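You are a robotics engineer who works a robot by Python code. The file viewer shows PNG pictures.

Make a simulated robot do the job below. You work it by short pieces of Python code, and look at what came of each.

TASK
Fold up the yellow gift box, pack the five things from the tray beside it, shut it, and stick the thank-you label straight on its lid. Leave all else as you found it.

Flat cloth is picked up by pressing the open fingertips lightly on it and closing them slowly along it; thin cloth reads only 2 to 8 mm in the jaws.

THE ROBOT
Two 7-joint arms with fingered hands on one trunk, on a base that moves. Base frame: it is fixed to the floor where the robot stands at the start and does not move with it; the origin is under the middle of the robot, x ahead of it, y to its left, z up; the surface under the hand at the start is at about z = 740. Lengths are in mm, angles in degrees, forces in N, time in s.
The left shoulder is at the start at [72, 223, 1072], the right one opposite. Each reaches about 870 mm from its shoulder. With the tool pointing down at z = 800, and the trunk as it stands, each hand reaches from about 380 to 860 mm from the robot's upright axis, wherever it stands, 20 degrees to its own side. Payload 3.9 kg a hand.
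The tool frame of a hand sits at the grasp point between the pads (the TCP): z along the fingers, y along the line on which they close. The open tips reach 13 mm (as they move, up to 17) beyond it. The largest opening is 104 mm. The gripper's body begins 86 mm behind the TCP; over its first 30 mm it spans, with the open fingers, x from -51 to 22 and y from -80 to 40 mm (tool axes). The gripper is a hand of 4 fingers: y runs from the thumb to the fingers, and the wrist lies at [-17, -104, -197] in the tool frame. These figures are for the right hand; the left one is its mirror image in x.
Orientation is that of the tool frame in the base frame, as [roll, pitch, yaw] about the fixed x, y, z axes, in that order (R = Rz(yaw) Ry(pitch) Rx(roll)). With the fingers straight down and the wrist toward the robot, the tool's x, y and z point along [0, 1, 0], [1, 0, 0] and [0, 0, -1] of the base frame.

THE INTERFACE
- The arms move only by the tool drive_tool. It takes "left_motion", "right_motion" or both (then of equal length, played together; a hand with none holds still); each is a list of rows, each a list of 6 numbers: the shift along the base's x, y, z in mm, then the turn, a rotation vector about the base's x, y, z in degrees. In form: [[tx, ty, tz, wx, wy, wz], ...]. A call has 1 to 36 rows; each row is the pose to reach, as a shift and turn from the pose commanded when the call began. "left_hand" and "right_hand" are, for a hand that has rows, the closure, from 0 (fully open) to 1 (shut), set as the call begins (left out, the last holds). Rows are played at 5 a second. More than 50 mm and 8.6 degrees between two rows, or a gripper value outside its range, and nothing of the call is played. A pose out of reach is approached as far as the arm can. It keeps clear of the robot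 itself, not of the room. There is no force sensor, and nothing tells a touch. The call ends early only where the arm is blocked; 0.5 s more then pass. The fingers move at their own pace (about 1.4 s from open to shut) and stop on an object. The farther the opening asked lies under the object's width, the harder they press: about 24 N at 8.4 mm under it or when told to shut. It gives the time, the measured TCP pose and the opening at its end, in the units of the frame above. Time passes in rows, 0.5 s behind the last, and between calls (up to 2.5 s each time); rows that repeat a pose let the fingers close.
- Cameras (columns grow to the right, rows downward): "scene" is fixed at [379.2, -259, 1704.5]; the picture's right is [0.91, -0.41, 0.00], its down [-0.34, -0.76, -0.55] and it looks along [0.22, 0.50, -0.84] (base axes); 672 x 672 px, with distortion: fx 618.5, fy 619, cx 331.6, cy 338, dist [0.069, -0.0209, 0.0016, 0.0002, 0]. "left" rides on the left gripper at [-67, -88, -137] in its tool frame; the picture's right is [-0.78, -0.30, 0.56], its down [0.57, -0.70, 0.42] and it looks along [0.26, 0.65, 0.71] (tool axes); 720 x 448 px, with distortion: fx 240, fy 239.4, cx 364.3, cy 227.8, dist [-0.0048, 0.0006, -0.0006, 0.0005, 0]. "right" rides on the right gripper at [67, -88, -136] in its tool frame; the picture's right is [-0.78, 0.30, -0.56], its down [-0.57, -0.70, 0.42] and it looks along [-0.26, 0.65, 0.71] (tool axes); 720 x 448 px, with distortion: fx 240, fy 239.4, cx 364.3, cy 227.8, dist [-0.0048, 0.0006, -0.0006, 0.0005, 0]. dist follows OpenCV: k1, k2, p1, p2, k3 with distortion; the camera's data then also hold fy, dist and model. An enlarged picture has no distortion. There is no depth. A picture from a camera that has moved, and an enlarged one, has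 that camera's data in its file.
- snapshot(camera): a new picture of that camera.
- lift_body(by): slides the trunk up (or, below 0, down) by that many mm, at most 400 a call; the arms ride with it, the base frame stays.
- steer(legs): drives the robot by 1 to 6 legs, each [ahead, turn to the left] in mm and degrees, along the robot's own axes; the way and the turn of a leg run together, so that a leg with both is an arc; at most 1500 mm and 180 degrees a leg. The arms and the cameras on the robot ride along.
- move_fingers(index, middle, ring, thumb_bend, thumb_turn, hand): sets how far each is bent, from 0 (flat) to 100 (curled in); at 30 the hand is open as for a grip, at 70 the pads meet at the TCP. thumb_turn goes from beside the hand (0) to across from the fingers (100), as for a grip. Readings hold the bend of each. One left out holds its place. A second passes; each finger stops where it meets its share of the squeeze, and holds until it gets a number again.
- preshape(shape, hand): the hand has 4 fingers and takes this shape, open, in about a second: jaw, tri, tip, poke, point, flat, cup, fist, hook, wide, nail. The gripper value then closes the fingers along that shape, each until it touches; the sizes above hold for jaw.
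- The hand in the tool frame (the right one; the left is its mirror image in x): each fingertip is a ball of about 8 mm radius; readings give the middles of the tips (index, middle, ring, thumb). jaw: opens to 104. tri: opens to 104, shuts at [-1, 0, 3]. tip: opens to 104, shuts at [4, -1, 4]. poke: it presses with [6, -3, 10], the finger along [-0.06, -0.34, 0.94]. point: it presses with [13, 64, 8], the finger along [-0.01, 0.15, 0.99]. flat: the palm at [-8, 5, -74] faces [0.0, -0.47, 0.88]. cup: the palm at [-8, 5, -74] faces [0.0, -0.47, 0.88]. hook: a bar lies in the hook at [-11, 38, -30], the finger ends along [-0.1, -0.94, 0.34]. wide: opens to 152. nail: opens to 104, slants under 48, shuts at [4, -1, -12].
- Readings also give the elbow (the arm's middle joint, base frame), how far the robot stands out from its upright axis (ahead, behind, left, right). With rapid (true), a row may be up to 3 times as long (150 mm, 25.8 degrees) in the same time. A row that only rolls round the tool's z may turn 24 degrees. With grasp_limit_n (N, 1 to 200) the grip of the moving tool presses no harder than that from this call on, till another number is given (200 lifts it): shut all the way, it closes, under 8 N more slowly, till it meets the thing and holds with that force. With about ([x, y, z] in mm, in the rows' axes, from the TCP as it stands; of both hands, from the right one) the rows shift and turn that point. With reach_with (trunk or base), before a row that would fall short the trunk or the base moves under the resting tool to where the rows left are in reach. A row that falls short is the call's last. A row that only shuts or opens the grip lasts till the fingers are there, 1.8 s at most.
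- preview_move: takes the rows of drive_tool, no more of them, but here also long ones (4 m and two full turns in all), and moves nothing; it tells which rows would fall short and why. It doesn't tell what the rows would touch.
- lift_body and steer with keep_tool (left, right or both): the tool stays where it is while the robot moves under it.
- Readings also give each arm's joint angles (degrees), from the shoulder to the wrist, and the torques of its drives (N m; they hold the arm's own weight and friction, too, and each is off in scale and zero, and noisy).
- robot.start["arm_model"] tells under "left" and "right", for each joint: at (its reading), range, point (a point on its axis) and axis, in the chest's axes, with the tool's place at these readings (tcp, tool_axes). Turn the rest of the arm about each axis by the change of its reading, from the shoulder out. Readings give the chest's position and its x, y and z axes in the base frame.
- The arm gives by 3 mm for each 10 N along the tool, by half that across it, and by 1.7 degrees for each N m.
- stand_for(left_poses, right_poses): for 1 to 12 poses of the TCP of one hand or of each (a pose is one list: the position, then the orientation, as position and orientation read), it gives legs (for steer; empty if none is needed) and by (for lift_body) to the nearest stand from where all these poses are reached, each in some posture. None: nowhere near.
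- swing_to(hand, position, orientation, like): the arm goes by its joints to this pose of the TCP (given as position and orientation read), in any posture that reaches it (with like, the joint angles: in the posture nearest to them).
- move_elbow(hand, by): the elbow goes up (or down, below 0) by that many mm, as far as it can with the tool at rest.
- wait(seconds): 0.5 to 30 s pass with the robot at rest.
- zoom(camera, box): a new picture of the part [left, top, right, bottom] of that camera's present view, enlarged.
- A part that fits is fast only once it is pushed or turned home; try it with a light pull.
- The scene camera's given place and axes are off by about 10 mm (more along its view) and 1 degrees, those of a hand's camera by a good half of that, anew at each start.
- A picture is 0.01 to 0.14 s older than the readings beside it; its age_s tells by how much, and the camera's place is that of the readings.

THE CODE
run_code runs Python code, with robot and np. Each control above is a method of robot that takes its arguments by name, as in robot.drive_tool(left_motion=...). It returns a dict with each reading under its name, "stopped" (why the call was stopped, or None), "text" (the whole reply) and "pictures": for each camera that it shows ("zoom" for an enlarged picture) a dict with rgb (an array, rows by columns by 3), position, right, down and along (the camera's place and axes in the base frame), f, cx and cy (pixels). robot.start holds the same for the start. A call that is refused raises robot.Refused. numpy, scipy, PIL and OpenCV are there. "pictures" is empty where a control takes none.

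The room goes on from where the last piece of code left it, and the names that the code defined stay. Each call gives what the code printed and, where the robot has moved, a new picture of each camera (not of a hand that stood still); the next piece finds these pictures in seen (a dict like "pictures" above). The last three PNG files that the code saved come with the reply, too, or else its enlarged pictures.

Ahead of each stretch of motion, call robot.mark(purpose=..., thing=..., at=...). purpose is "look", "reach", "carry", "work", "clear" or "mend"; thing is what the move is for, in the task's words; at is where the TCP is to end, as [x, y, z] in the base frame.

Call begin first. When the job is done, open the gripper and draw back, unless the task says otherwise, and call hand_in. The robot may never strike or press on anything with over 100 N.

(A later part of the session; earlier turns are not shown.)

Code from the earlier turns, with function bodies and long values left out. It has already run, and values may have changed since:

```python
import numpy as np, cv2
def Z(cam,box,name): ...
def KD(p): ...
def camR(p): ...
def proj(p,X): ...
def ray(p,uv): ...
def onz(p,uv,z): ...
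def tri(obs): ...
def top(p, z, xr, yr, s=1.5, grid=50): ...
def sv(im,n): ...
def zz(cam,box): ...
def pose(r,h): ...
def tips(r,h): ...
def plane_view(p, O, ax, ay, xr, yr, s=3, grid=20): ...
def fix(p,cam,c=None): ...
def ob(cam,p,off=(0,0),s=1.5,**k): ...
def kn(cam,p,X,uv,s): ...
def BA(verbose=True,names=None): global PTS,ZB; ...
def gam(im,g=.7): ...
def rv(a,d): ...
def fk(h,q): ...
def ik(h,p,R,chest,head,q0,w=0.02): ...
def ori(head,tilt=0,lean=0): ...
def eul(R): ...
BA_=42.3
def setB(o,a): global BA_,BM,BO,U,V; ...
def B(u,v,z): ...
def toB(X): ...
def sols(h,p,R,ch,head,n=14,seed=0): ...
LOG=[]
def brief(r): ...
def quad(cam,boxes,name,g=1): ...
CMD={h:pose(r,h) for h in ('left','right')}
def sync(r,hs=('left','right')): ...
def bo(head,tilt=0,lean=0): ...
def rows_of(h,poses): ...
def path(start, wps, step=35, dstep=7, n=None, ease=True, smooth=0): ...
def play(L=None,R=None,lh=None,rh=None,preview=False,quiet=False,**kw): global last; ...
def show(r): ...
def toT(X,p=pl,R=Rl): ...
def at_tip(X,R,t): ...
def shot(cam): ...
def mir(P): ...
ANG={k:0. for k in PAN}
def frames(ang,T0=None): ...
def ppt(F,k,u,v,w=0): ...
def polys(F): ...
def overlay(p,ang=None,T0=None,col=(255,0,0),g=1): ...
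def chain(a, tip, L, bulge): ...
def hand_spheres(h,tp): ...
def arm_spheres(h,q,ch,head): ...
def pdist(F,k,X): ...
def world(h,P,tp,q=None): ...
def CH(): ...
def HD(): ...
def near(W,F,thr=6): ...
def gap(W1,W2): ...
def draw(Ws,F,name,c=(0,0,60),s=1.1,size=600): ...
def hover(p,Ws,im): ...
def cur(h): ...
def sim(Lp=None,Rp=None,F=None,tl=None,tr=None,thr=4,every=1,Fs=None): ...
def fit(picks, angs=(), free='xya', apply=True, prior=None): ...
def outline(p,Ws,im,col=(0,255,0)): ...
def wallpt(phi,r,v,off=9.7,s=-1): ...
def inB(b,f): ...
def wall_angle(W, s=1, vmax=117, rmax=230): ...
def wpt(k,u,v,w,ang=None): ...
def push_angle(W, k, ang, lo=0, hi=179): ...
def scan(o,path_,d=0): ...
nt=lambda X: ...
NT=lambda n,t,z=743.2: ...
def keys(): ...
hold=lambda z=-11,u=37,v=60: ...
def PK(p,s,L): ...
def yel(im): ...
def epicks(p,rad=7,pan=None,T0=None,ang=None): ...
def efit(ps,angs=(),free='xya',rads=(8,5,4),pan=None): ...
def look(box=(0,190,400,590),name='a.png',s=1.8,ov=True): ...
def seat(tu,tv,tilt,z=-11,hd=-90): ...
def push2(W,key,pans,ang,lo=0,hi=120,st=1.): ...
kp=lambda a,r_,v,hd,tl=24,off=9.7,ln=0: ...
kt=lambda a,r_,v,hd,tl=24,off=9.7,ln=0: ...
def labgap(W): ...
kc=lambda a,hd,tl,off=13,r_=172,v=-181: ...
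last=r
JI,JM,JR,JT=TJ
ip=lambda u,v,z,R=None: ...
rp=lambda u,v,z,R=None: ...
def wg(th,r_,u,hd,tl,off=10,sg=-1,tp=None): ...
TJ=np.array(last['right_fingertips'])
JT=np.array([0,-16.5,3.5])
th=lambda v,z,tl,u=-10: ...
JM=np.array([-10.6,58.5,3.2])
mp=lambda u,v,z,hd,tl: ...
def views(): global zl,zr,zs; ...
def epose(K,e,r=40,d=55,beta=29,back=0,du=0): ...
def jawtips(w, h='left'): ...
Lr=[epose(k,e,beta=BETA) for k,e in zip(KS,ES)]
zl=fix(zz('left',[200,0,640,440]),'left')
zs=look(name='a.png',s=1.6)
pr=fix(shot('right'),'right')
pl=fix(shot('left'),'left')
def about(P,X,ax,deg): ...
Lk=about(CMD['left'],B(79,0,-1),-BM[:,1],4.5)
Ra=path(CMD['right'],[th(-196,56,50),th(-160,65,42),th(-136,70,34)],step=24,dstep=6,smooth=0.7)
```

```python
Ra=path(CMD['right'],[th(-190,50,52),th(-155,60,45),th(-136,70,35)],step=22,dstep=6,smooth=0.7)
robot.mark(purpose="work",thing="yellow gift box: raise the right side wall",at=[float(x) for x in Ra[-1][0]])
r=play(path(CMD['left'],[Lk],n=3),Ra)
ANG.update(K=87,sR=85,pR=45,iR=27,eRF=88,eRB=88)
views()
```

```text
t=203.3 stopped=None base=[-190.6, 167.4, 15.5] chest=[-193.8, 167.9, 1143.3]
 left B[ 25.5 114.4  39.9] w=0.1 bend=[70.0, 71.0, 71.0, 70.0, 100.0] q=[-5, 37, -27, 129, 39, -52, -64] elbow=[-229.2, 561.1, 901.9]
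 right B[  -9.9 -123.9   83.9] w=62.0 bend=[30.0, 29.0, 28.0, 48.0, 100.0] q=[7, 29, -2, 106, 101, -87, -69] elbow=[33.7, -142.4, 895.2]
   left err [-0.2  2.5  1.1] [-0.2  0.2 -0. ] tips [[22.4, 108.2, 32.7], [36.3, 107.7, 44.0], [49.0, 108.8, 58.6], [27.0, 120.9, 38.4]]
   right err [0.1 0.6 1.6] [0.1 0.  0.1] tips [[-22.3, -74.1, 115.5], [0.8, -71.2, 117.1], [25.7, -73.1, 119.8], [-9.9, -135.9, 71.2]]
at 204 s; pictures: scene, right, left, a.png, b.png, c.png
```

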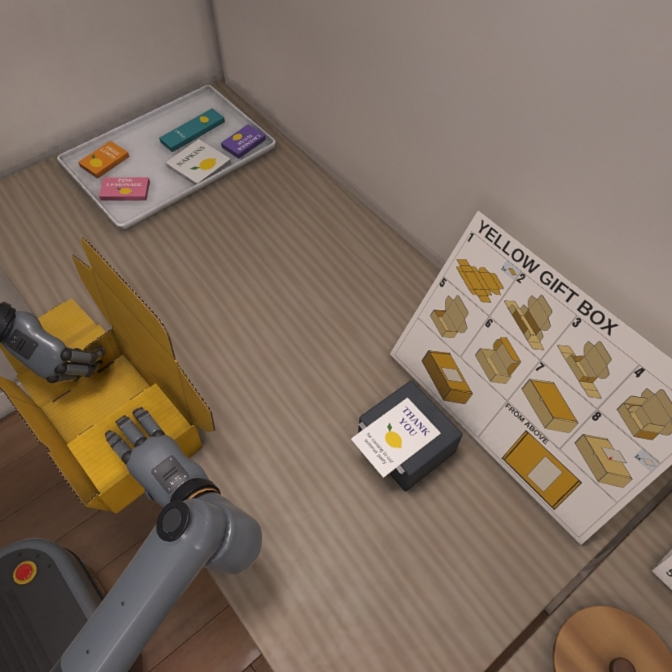

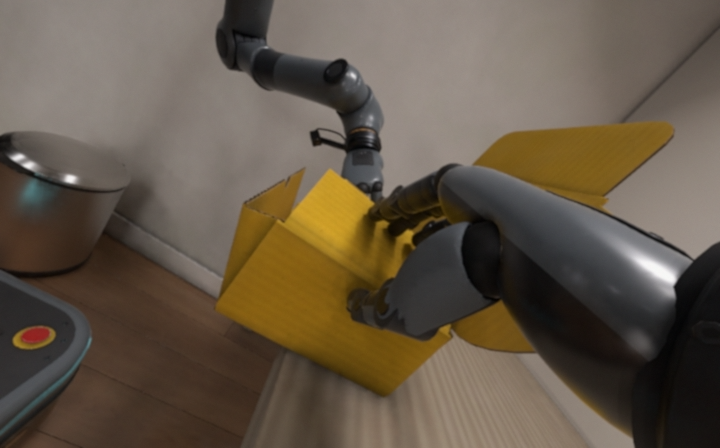

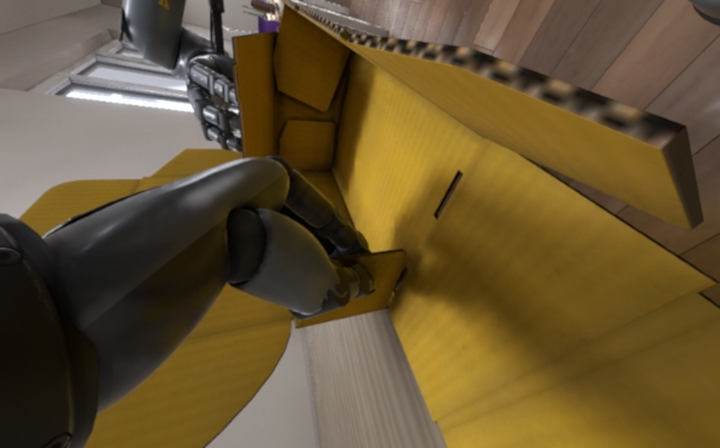

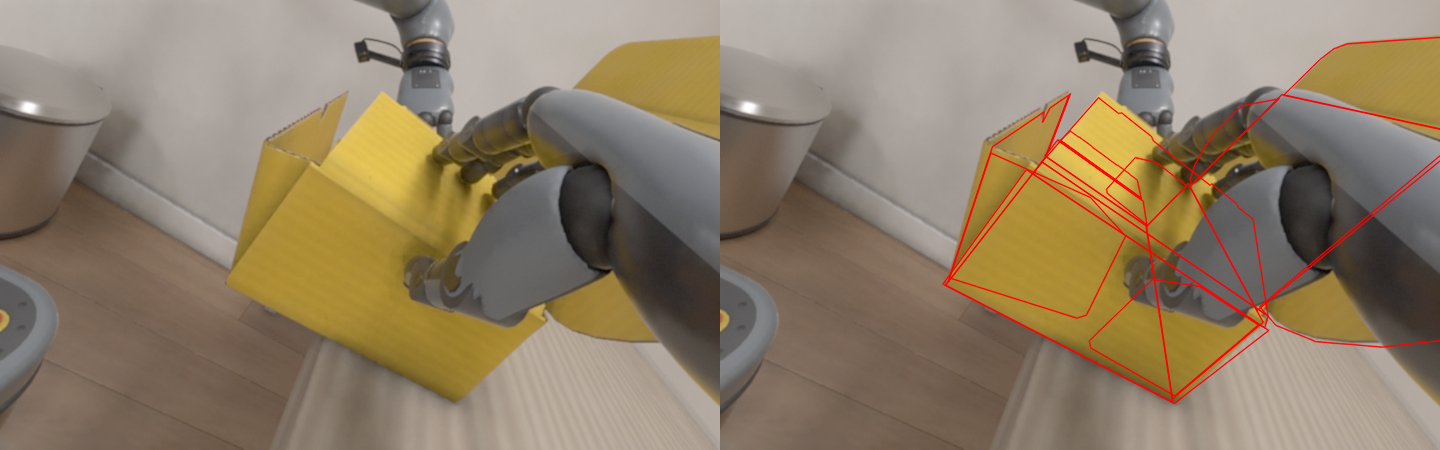

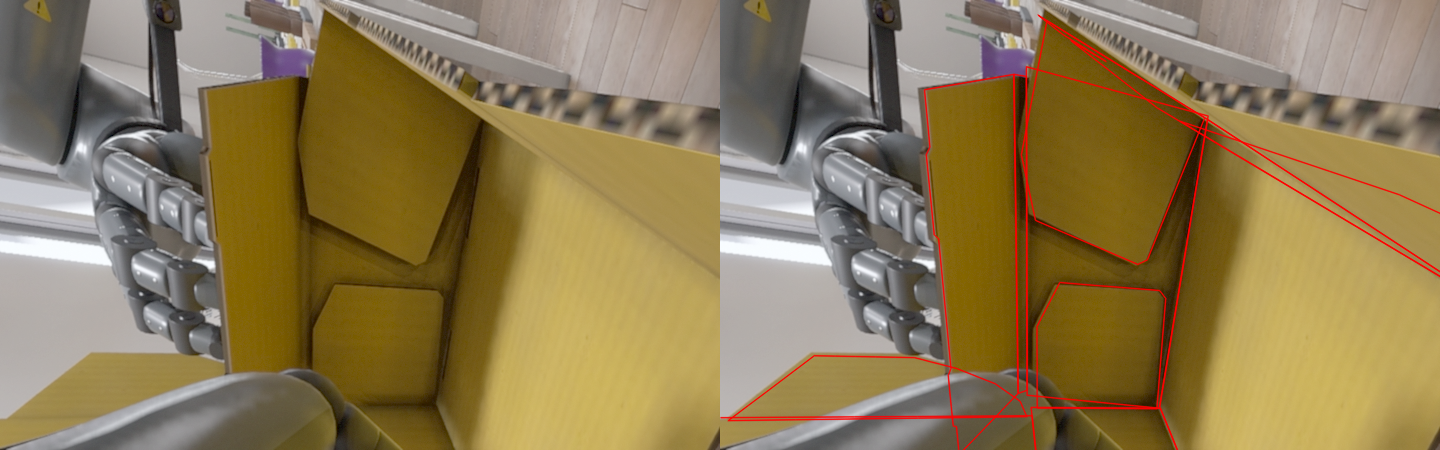

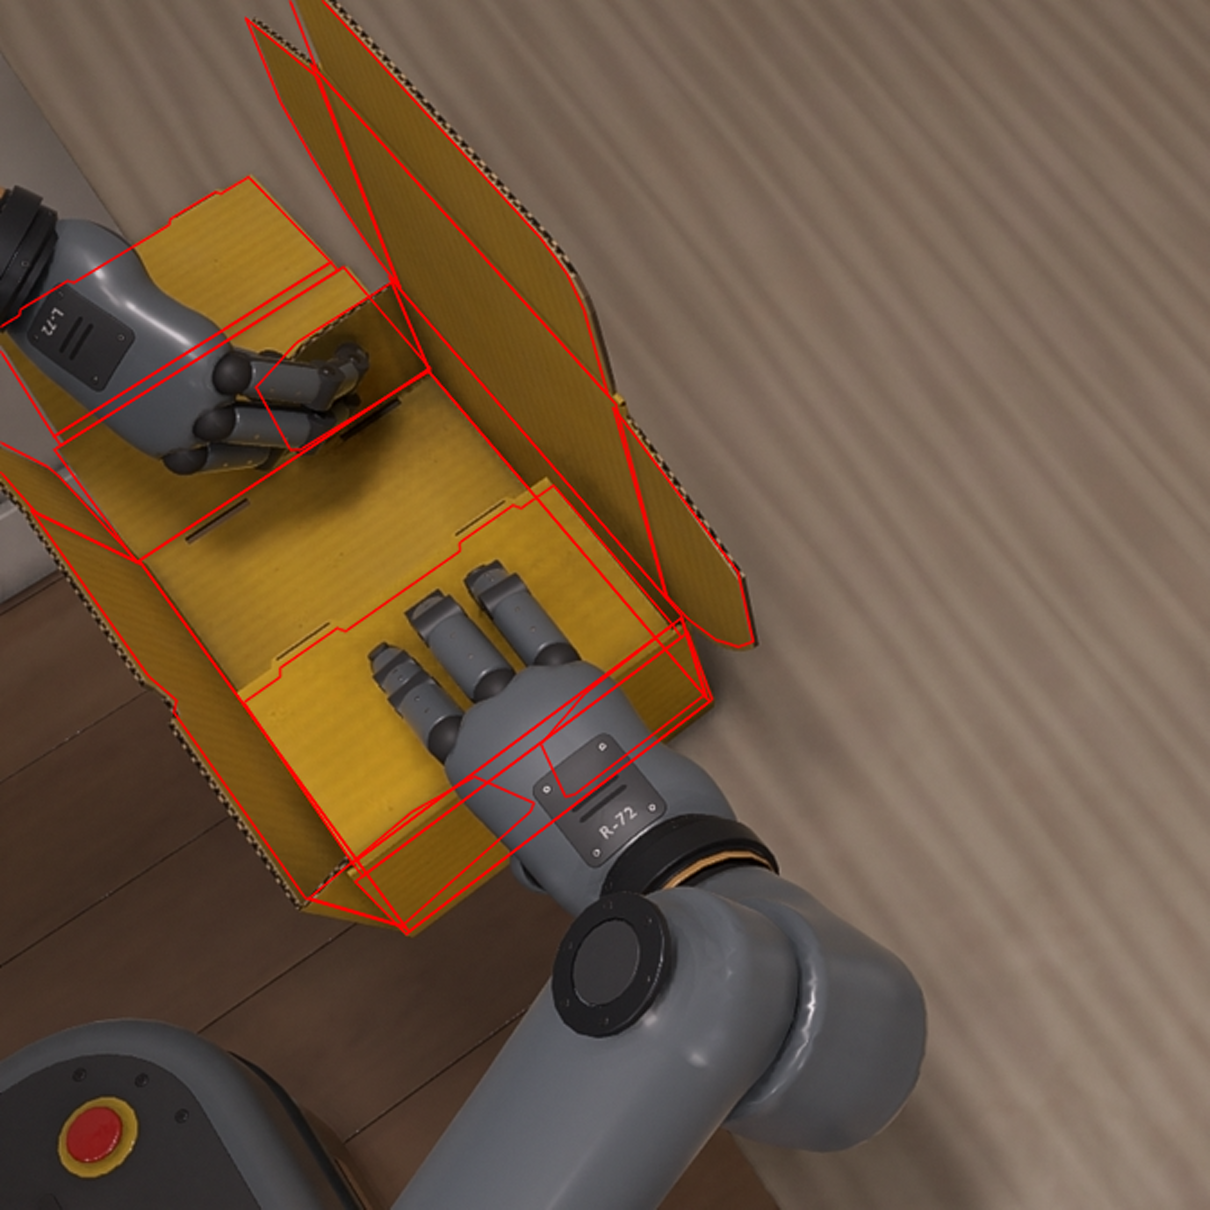

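```python
Rr=path(CMD['right'],[th(-134.5,64,25),th(-133.5,57,14)],step=12,dstep=6)
robot.mark(purpose="work",thing="yellow gift box: roll the right inner flap over the ears",at=[float(x) for x in Rr[-1][0]])
r=play(None,Rr)
ANG.update(sR=87,pR=65,iR=43)
views()
```

```text
t=205.0 stopped=None base=[-190.6, 167.4, 15.5] chest=[-197.8, 167.9, 1143.2]
 left B[ 23.9 113.7  39.7] w=0.1 bend=[70.0, 71.0, 71.0, 70.0, 100.0] q=[-5, 37, -27, 129, 39, -52, -64] elbow=[-229.2, 561.1, 901.9]
 right B[ -10.  -117.9   79.5] w=59.2 bend=[32.0, 29.0, 28.0, 65.0, 100.0] q=[11, 34, -11, 114, 86, -85, -58] elbow=[53.5, -153.9, 906.6]
   left err [-1.8  1.9  0.9] [-0.   0.2  0. ] tips [[20.8, 107.6, 32.4], [34.6, 107.1, 43.8], [47.4, 108.1, 58.4], [26.0, 121.5, 38.0]]
   right err [ 0.   0.4 15.1] [ 3.3 -0.9 -0.1] tips [[-22.2, -62.2, 92.6], [0.6, -57.6, 95.2], [25.5, -58.6, 98.7], [-9.9, -133.2, 71.1]]
at 205 s; pictures: scene, right, a.png, b.png, c.png
```

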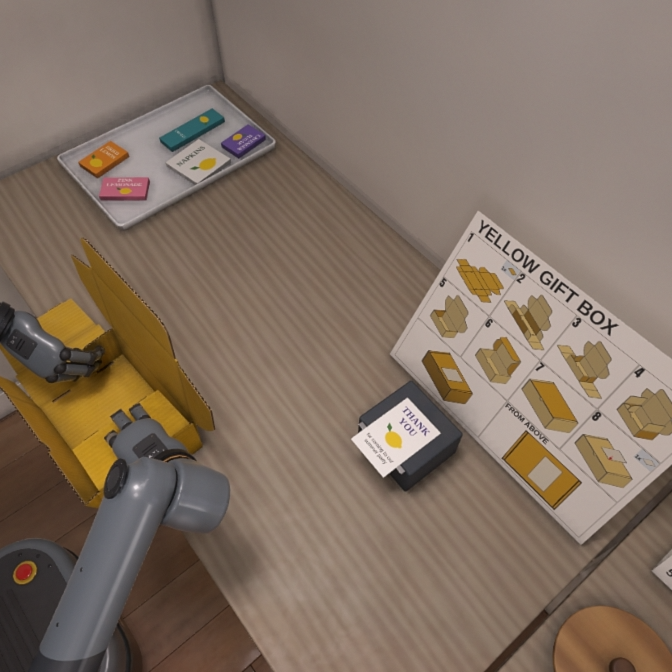

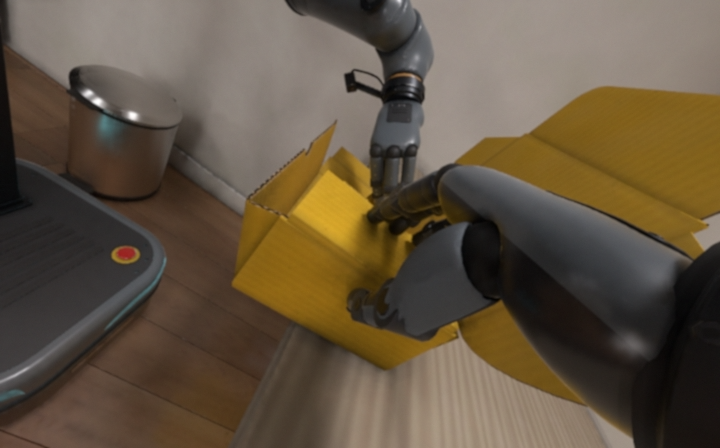

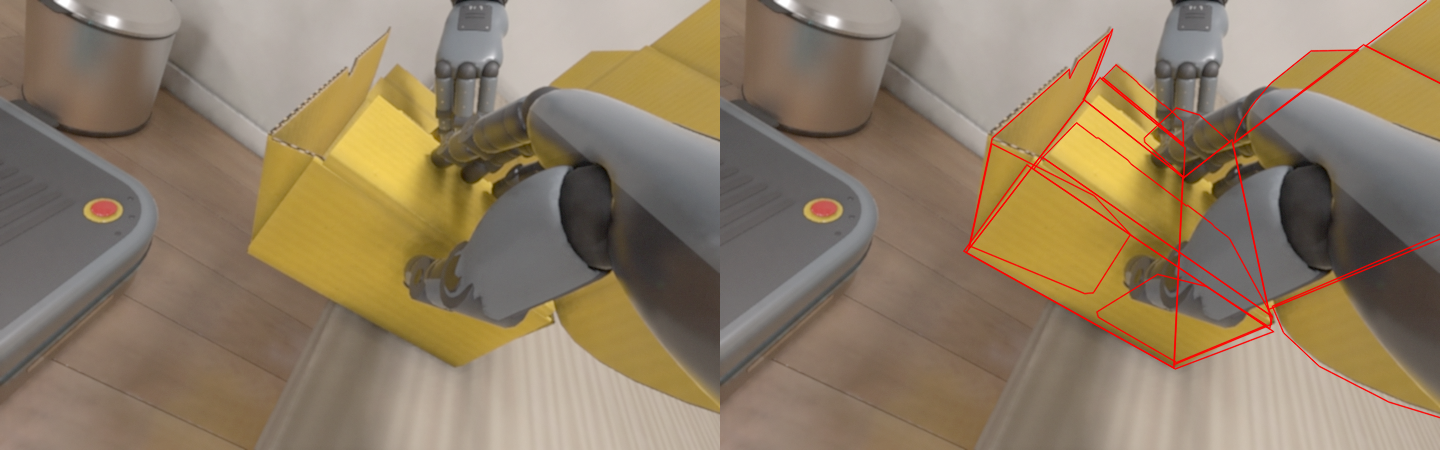

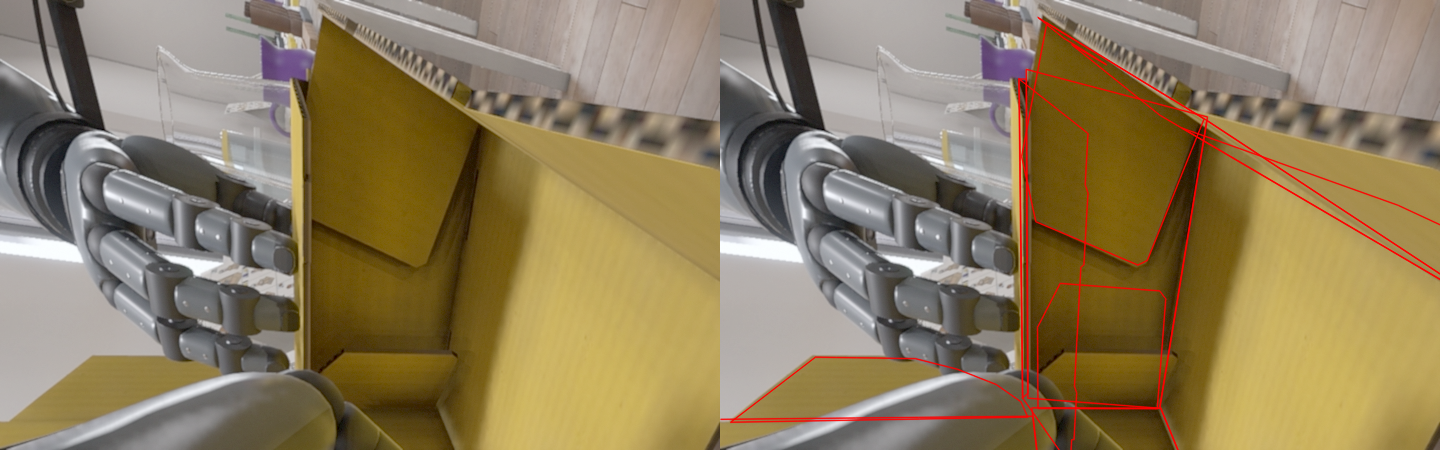

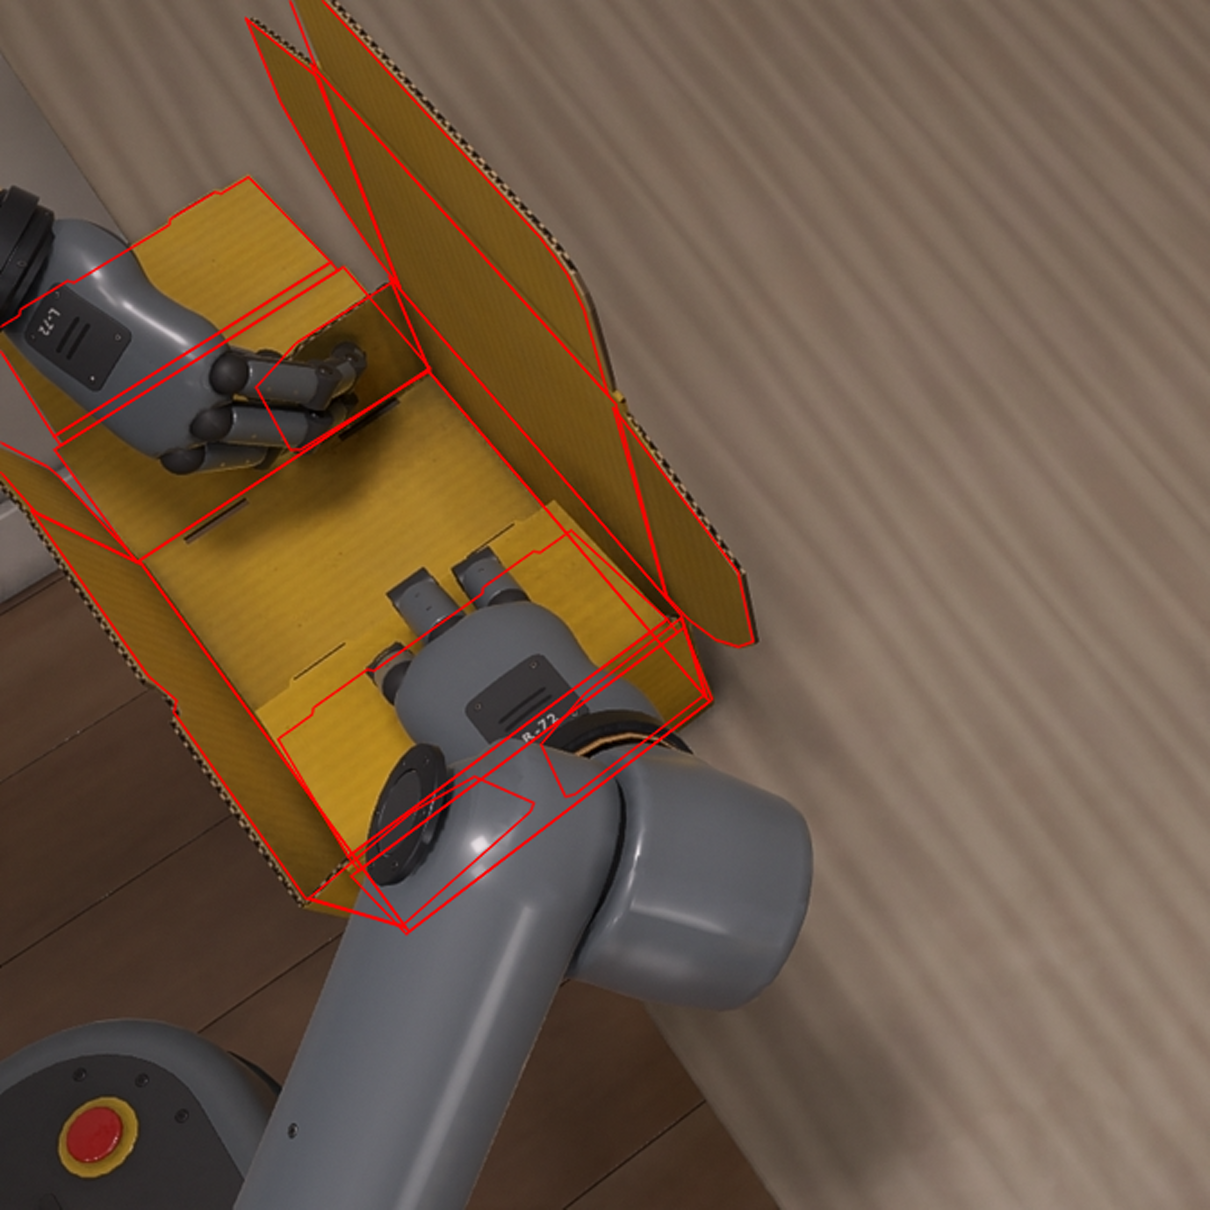

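```python
z1=fix(zz('left',[245,95,345,195]),'left'); z2=fix(zz('left',[245,0,365,120]),'left'); z3=fix(zz('right',[410,280,500,370]),'right'); z4=fix(zz('right',[230,160,350,280]),'right')
def st(im,g=.6):
    im=im.astype(float); lo,hi=np.percentile(im,1),np.percentile(im,99); return (np.clip((im-lo)/(hi-lo),0,1)**g*255).astype(np.uint8)
print(z1['rgb'].shape)
sv(np.hstack([cv2.resize(st(z['rgb']),(900,900),interpolation=cv2.INTER_CUBIC) for z in (z1,z2)]),'a.png')
sv(np.hstack([cv2.resize(st(z['rgb'],.8),(900,900),interpolation=cv2.INTER_CUBIC) for z in (z3,z4)]),'b.png')
print(toB(z1['position']),toB(z3['position']))
print(last['right_joint torques'] if 'right_joint torques' in last else [k for k in last])
```

```text
(450, 720, 3)
[-107.3  208.1   99.6] [ -77.  -235.6  181.1]
[3.26, 6.23, -1.87, -0.68, -2.98, -1.95, -0.24]
at 205 s; pictures: a.png, b.png
```

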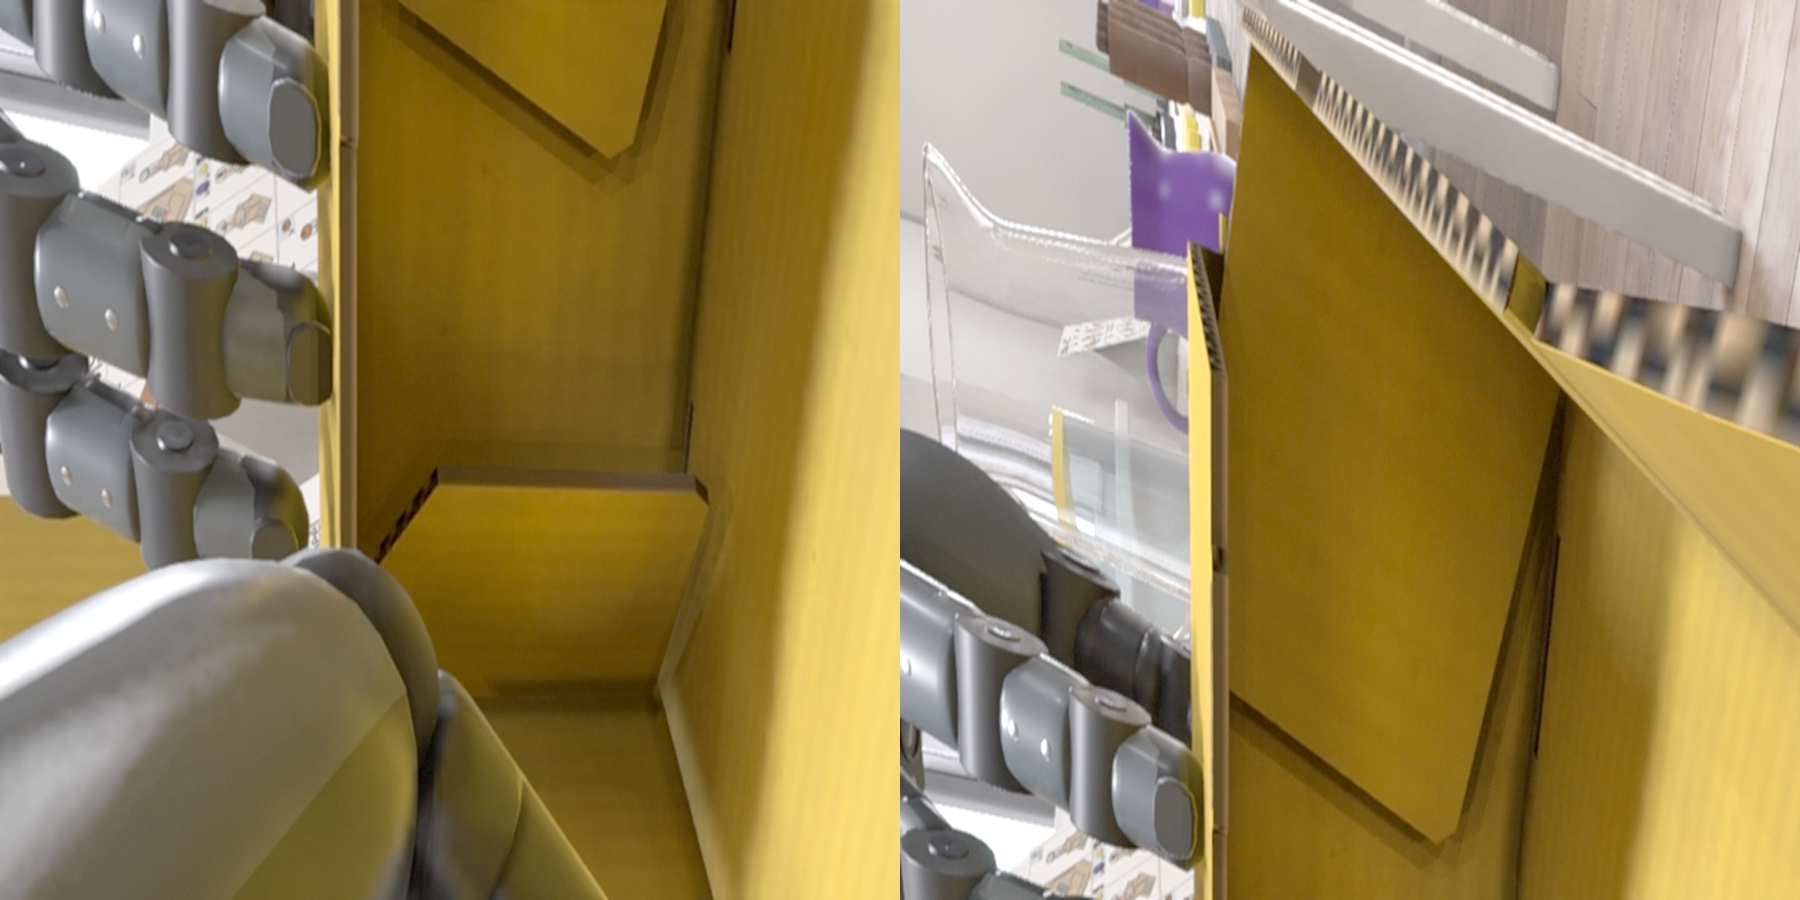

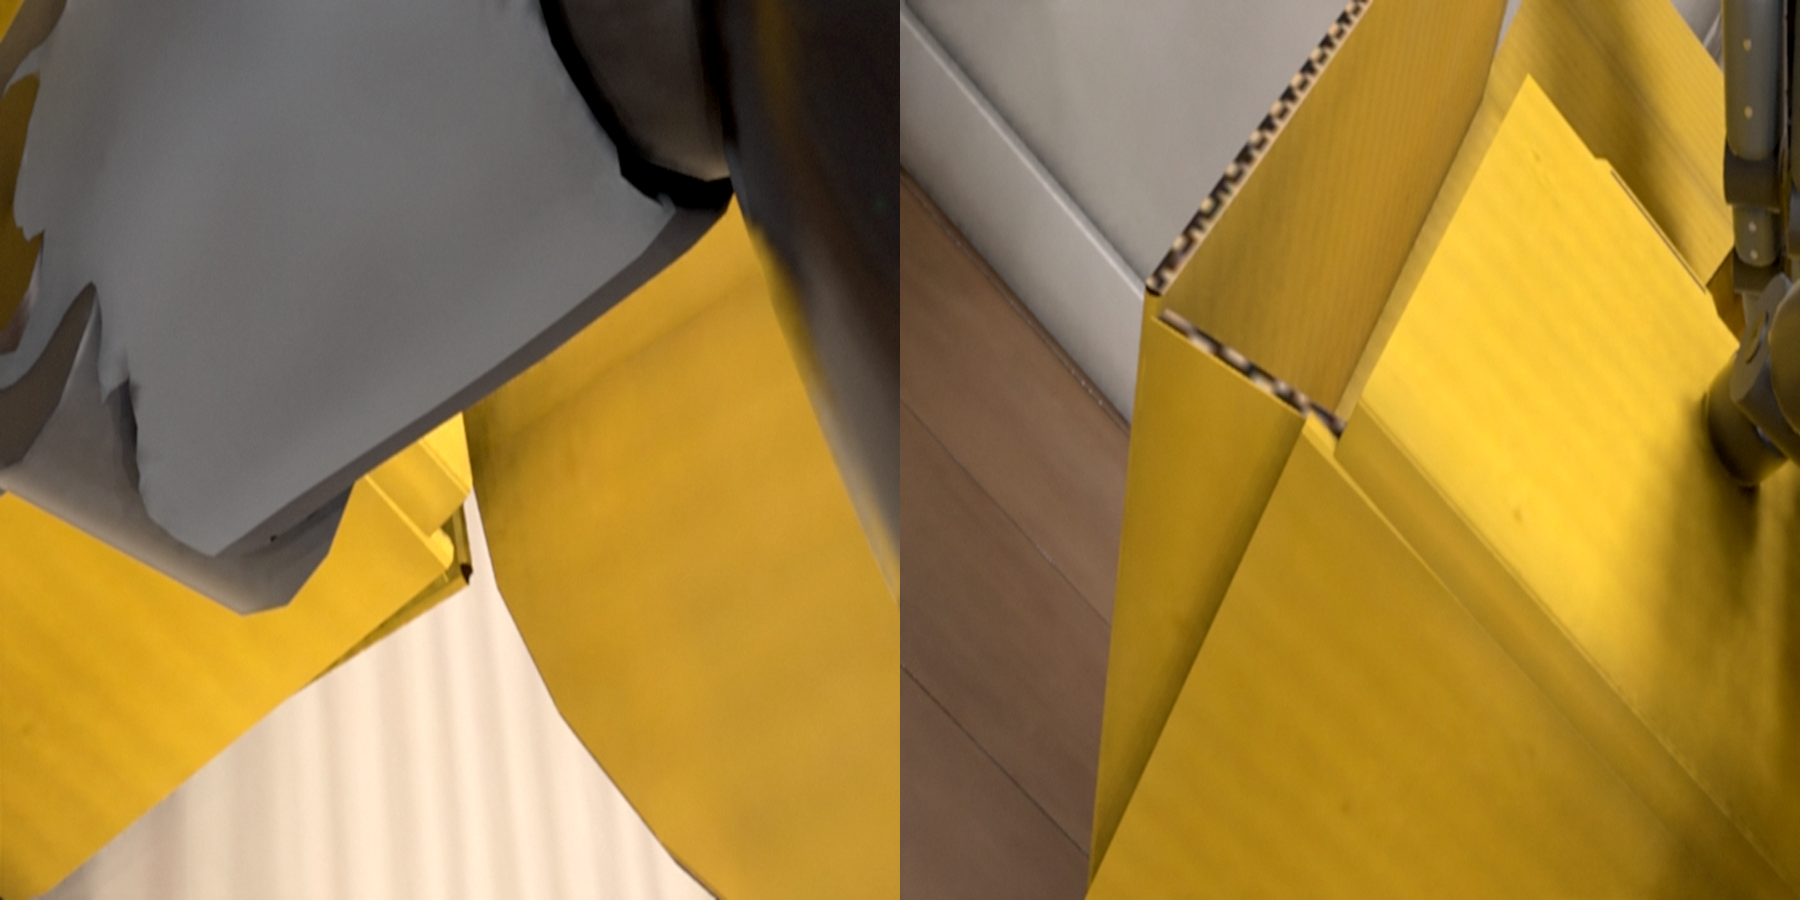

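```python
def big(z,g=.7,s=2): return cv2.resize(st(z['rgb'],g),None,fx=s,fy=s,interpolation=cv2.INTER_CUBIC)
z5=fix(zz('right',[220,160,400,300]),'right'); z6=fix(zz('right',[360,290,500,380]),'right')
sv(big(z5,.9),'a.png'); sv(big(z6,.9),'b.png'); sv(big(z1,.6),'c.png')
```

```text
at 205 s; pictures: a.png, b.png, c.png
```

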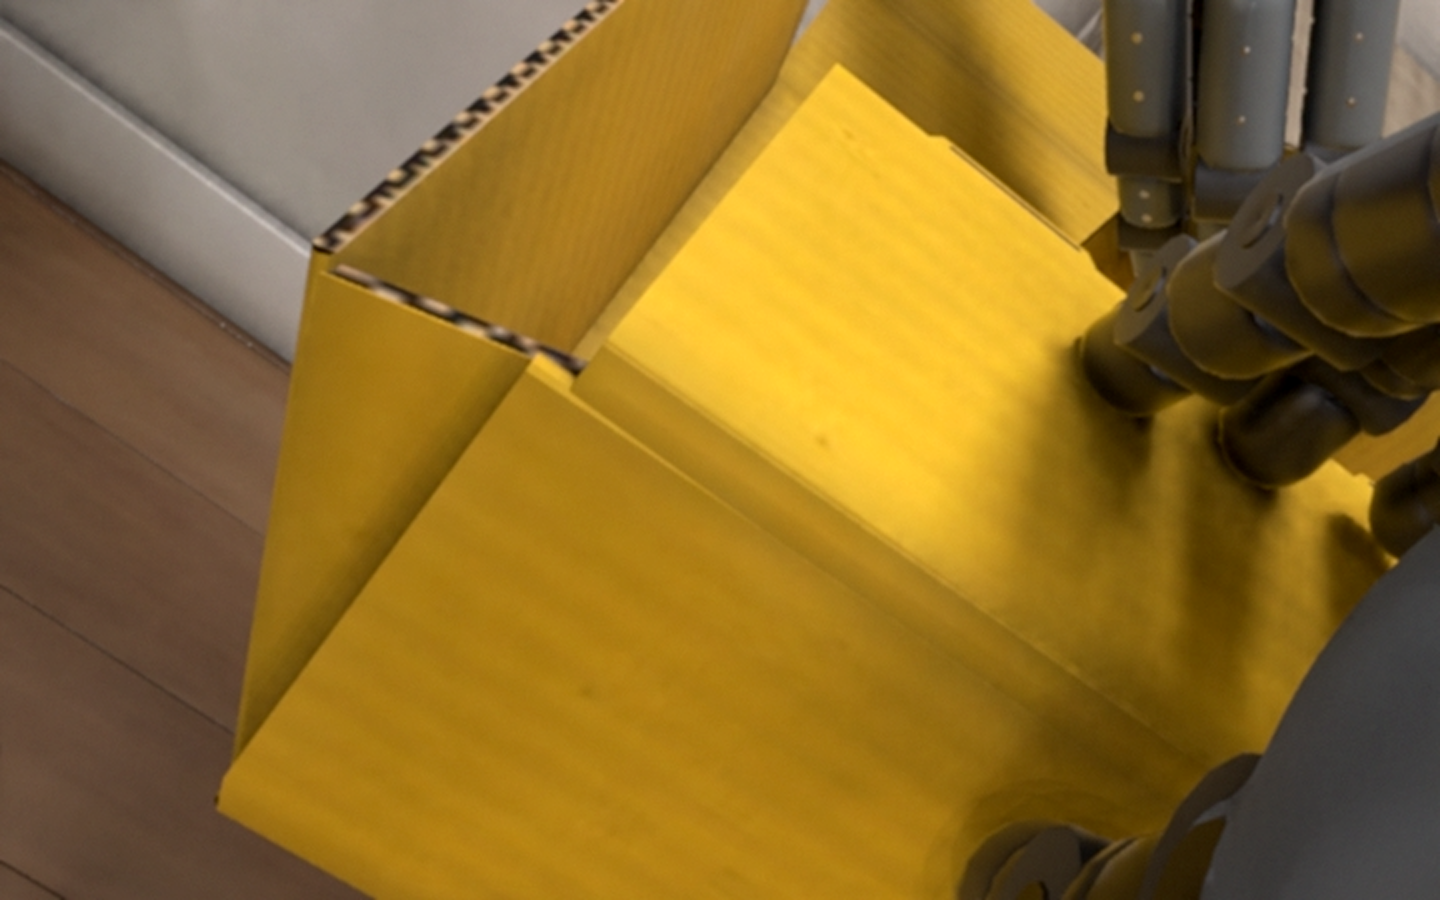

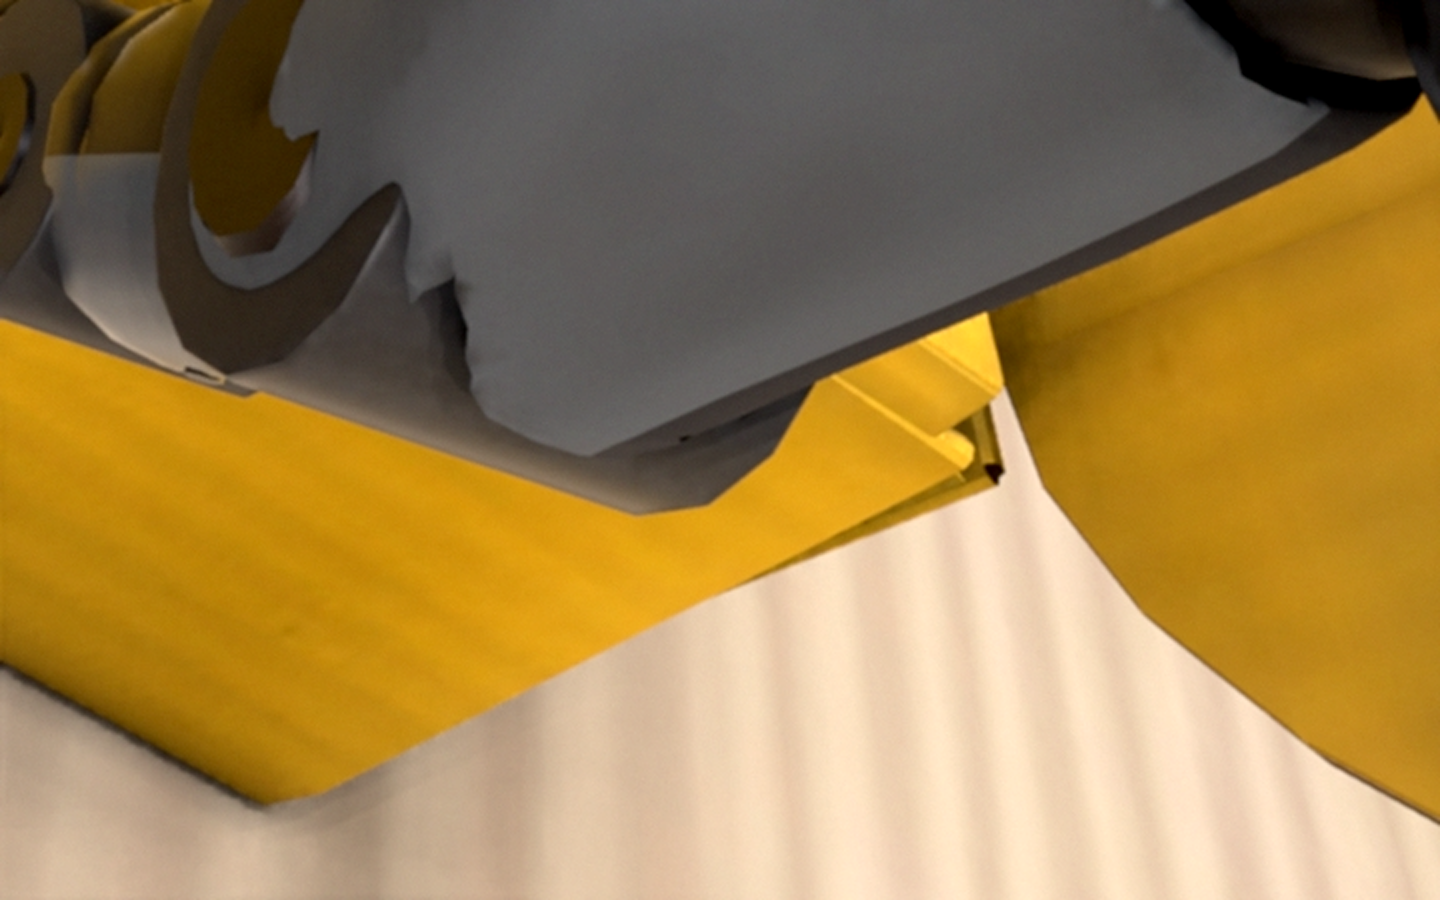

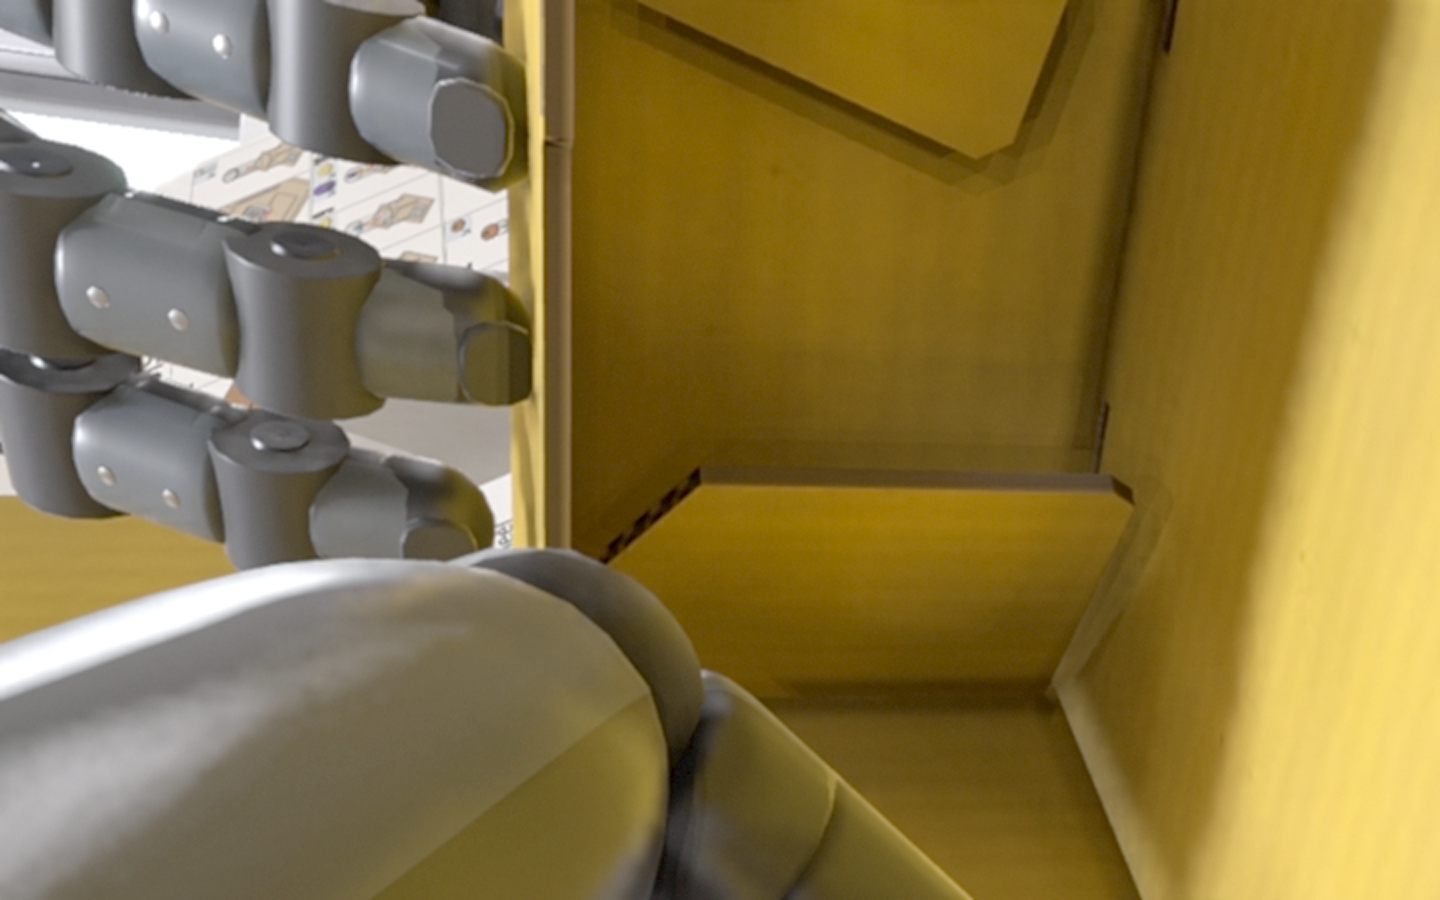

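```python
def hitB(p,xy,s,ax,val):
    uv=((xy[0]+.5)/s-.5,(xy[1]+.5)/s-.5); d=ray(p,uv); d=np.array(d).ravel()[-3:]; o=toB(p['position']); dB=BM.T@d
    t=(val-o[ax])/dB[ax]; return (o+t*dB).round(1)
print('front bottom',hitB(z5,(218,800),2,2,-2))
for zt in (81,83,85): print('front top',zt,hitB(z5,(530,365),2,2,zt),'spine end',hitB(z5,(608,345),2,2,zt+4),'flap end',hitB(z5,(836,64),2,2,zt+2))
print('F top',hitB(z5,(312,243),2,2,78),'ear top',hitB(z5,(333,275),2,2,75),hitB(z5,(530,358),2,2,80))
print('back bottom',hitB(z6,(265,805),2,2,-2),hitB(z6,(265,805),2,0,80.4))
print('back top',hitB(z6,(962,470),2,0,80.4),'spine0',hitB(z6,(935,437),2,0,77),'spine end',hitB(z6,(1003,388),2,0,77),'Ktop',hitB(z6,(998,482),2,2,81))
for xy in [(700,468),(1112,476),(1134,503),(606,562)]:
    print([hitB(z1,xy,2,1,v).tolist() for v in (-75,-65,-55)])
print('flap edge',hitB(z1,(545,300),2,1,-34),hitB(z1,(571,300),2,1,-34),'floor corner',hitB(z1,(1052,690),2,2,0))
```

```text
front bottom [ -78.6 -117.3   -2. ]
front top 81 [ -79.5 -116.3   81. ] spine end [ -74.9 -111.9   85. ] flap end [-72.1 -24.   83. ]
front top 83 [ -79.5 -118.6   83. ] spine end [ -74.9 -114.5   87. ] flap end [-72.2 -28.3  85. ]
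front top 85 [ -79.4 -121.    85. ] spine end [ -75.  -117.1   89. ] flap end [-72.3 -32.6  87. ]
F top [-101.5 -115.9   78. ] ear top [ -98.8 -114.5   75. ] [ -80.  -114.2   80. ]
back bottom [  81.8 -118.3   -2. ] [  80.4 -119.3   -0.4]
back top [  80.4 -118.3   81.8] spine0 [  77.  -117.3   82.2] spine end [  77.  -116.    89.1] Ktop [  86.5 -116.    81. ]
[[23.6, -75.0, 67.8], [18.9, -65.0, 69.0], [14.3, -55.0, 70.1]]
[[19.5, -75.0, 11.8], [15.1, -65.0, 14.9], [10.6, -55.0, 18.0]]
[[23.3, -75.0, 7.9], [18.7, -65.0, 11.2], [14.0, -55.0, 14.4]]
[[38.0, -75.0, 79.6], [32.9, -65.0, 80.3], [27.8, -55.0, 81.0]]
flap edge [-12.5 -34.   88.8] [-12.8 -34.   86.2] floor corner [  83.7 -127.2    0. ]
at 205 s; pictures: none, as the robot has not moved
```

```python
D={}
for r_ in LOG:
    for h in ('left','right'):
        b=r_[h+'_bend'];T=np.array(r_[h+'_fingertips'])*([1,1,1] if h=='right' else [-1,1,1])
        for i in range(4):
            if i==3 and b[4]<90: continue
            D.setdefault((i,int(round(b[i]/3)*3)),[]).append(T[i])
for i in range(4):
    print(i,[(k[1],np.median(v,0).round(0).tolist(),len(v)) for k,v in sorted(D.items()) if k[0]==i])
print(last["right joints allow a turn about the tool's z of"])
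```

```text
0 [(0, [16.0, 95.0, -24.0], 30), (3, [16.0, 93.0, -22.0], 1), (12, [15.0, 83.0, -14.0], 13), (15, [15.0, 82.0, -14.0], 29), (18, [14.0, 74.0, -5.0], 2), (21, [15.0, 74.0, -5.0], 3), (24, [13.0, 66.0, -2.0], 4), (27, [12.0, 61.0, 2.0], 2), (30, [12.0, 59.0, 3.0], 23), (33, [12.0, 58.0, 2.0], 4), (39, [12.0, 49.0, 4.0], 1), (51, [10.0, 34.0, 4.0], 1), (69, [7.0, 6.0, 4.0], 8), (72, [8.0, 4.0, 4.0], 1)]
1 [(0, [-11.0, 105.0, -20.0], 30), (3, [-10.0, 104.0, -18.0], 1), (15, [-11.0, 84.0, -13.0], 42), (21, [-11.0, 75.0, -10.0], 5), (24, [-11.0, 72.0, -8.0], 4), (30, [-11.0, 61.0, 4.0], 29), (39, [-10.0, 50.0, 4.0], 1), (51, [-11.0, 34.0, 4.0], 1), (69, [-11.0, 6.0, 4.0], 1), (72, [-11.0, 6.0, 3.0], 8)]
2 [(0, [-39.0, 96.0, -24.0], 31), (6, [-38.0, 90.0, -22.0], 1), (12, [-36.0, 84.0, -17.0], 35), (15, [-37.0, 81.0, -8.0], 7), (18, [-36.0, 77.0, -7.0], 4), (24, [-36.0, 67.0, -2.0], 4), (27, [-36.0, 62.0, -0.0], 11), (30, [-34.0, 60.0, 0.0], 18), (39, [-34.0, 49.0, -0.0], 1), (51, [-32.0, 34.0, 1.0], 1), (72, [-30.0, 5.0, 0.0], 9)]
3 [(0, [0.0, -84.0, -15.0], 45), (6, [7.0, -78.0, -8.0], 6), (30, [0.0, -60.0, 1.0], 8), (36, [-0.0, -60.0, 1.0], 6), (39, [0.0, -57.0, 2.0], 3), (48, [0.0, -17.0, 4.0], 3), (51, [0.0, -34.0, 3.0], 1), (66, [0.0, -17.0, 4.0], 10), (69, [0.0, -8.0, 2.0], 9), (78, [9.0, 6.0, -3.0], 2), (81, [9.0, 6.0, -3.0], 4)]
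[150.0, -150.0]
at 205 s; pictures: none, as the robot has not moved
```

```python
FT={0:np.array([[0,16,95,-24],[14,15,83,-14],[20,14.5,74,-6],[30,12,59.5,3],[40,11.5,48,4],[50,10,34,4],[70,7,7,4],[80,6,-6,0]],float),
    1:np.array([[0,-11,105,-20],[15,-11,84,-13],[30,-11,60.5,3.5],[50,-11,34,4],[70,-11,7,4],[80,-11,-6,0]],float),
    2:np.array([[0,-39,97,-24],[12,-36.5,84,-16],[18,-36,77,-7],[30,-35,60,0],[50,-32,34,1],[70,-30,7,0],[80,-29,-6,-4]],float),
    3:np.array([[0,0,-84,-15],[30,0,-60,1],[50,0,-34,3],[64,0,-17,3.5],[70,0,-8.5,3]],float)}
def tipsb(b,h='right'):
    T=np.array([[np.interp(b[i],FT[i][:,0],FT[i][:,k]) for k in (1,2,3)] for i in range(4)])
    if h=='left': T[:,0]*=-1
    return T
def tpose(u,v,z,hd,tl,ln,bt=64): return at_tip(B(u,v,z),bo(hd,tl,ln),tipsb([30,30,30,bt])[3])
def psi_of(s,z):
    ps=80
    for _ in range(8):
        a=np.radians(min(ps/2,90)); hs,hz=-4+6.5*np.sin(a)+3*np.clip((ps-100)/80,0,1),82+7*np.cos(a); d=np.hypot(s-hs,z-hz)
        ps=np.degrees(np.arctan2(s-hs,z-hz)+np.arcsin(min(1,9.2/d)))
    return ps,np.sqrt(max(d*d-85,0))
def ev(P,b,nm='',wall=87):
    T=tipsb(b); X=toB(P[0]+T@P[1].T); ps,rho=psi_of(X[2,1]+120,X[2,2])
    Fa=np.degrees(np.arctan2(X[0,2],-79-X[0,0])+np.arcsin(10.5/np.hypot(X[0,2],X[0,0]+79)))
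    q,e=ik('right',P[0],P[1],CH(),HD(),np.array(last['right_joint angles']))
    A=dict(ANG,F=max(75,Fa-1),sR=wall,pR=min(90,(ps+90-wall)/2),iR=ps+90-wall-min(90,(ps+90-wall)/2),eRF=90,eRB=90)
    W=world('right',P,T,q)
    print(nm,'idx',X[0].round(0),'mid',X[1].round(0),'ring',X[2].round(0),'th',X[3].round(0),'psi %.0f rho %.0f F %.0f'%(ps,rho,Fa),q.round(0),round(e,1),near(W,frames(A),5))
    return W,frames(A)
bA=[44,0,32,64]
ev(tpose(-64,-134,60,122,24,-20),bA,'A')
ev(tpose(-64,-133,60,102,22,-20),bA,'B')
ev(tpose(-64,-133,60,102,22,-20),[44,0,55,64],'C')
ev(tpose(-64,-132,54,104,4,-8),[44,0,55,64],'D')
W,F_=ev(tpose(-64,-132,54,104,4,-8),[44,0,70,64],'E')
```

```text
A idx [-108.  -98.   79.] mid [-130.  -55.  131.] ring [-81. -66. 103.] th [ -64. -134.   60.] psi 83 rho 55 F 77 [   7.   33.   -8.  112.  101. -101.  -95.] 0.0 {'F/idxT': -0.3, 'sR/thT': 1.0, 'iR/ringT': 1.3}
B idx [-93. -83.  77.] mid [-98. -34. 127.] ring [-57. -62. 101.] th [ -64. -133.   60.] psi 85 rho 58 F 88 [ -4.  33.  -6. 124.  91. -84. -85.] 0.0 {'F/idxT': -0.6, 'sR/thT': 0.0, 'iR/ringT': -1.5}
C idx [-93. -83.  77.] mid [-98. -34. 127.] ring [-50. -89.  89.] th [ -64. -133.   60.] psi 103 rho 28 F 88 [ -4.  33.  -6. 124.  91. -84. -85.] 0.0 {'F/idxT': -0.6, 'sR/thT': 0.0, 'iR/ringT': -1.5}
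D idx [-89. -77.  56.] mid [-87. -14.  87.] ring [-45. -82.  64.] th [ -64. -132.   54.] psi 134 rho 39 F 90 [  6.  39. -19. 127.  76. -86. -63.] 0.0 {'F/idxM': 1.5, 'F/idxT': -0.2, 'F/midT': -0.3, 'sR/thT': -0.6, 'iR/ringT': -0.4}
E idx [-89. -77.  56.] mid [-87. -14.  87.] ring [ -42. -102.   63.] th [ -64. -132.   54.] psi 170 rho 21 F 90 [  6.  39. -19. 127.  76. -86. -63.] 0.0 {'F/idxM': 1.5, 'F/idxT': -0.2, 'F/midT': -0.3, 'sR/thT': -0.6, 'iR/ringT': 1.7}
at 205 s; pictures: none, as the robot has not moved
```

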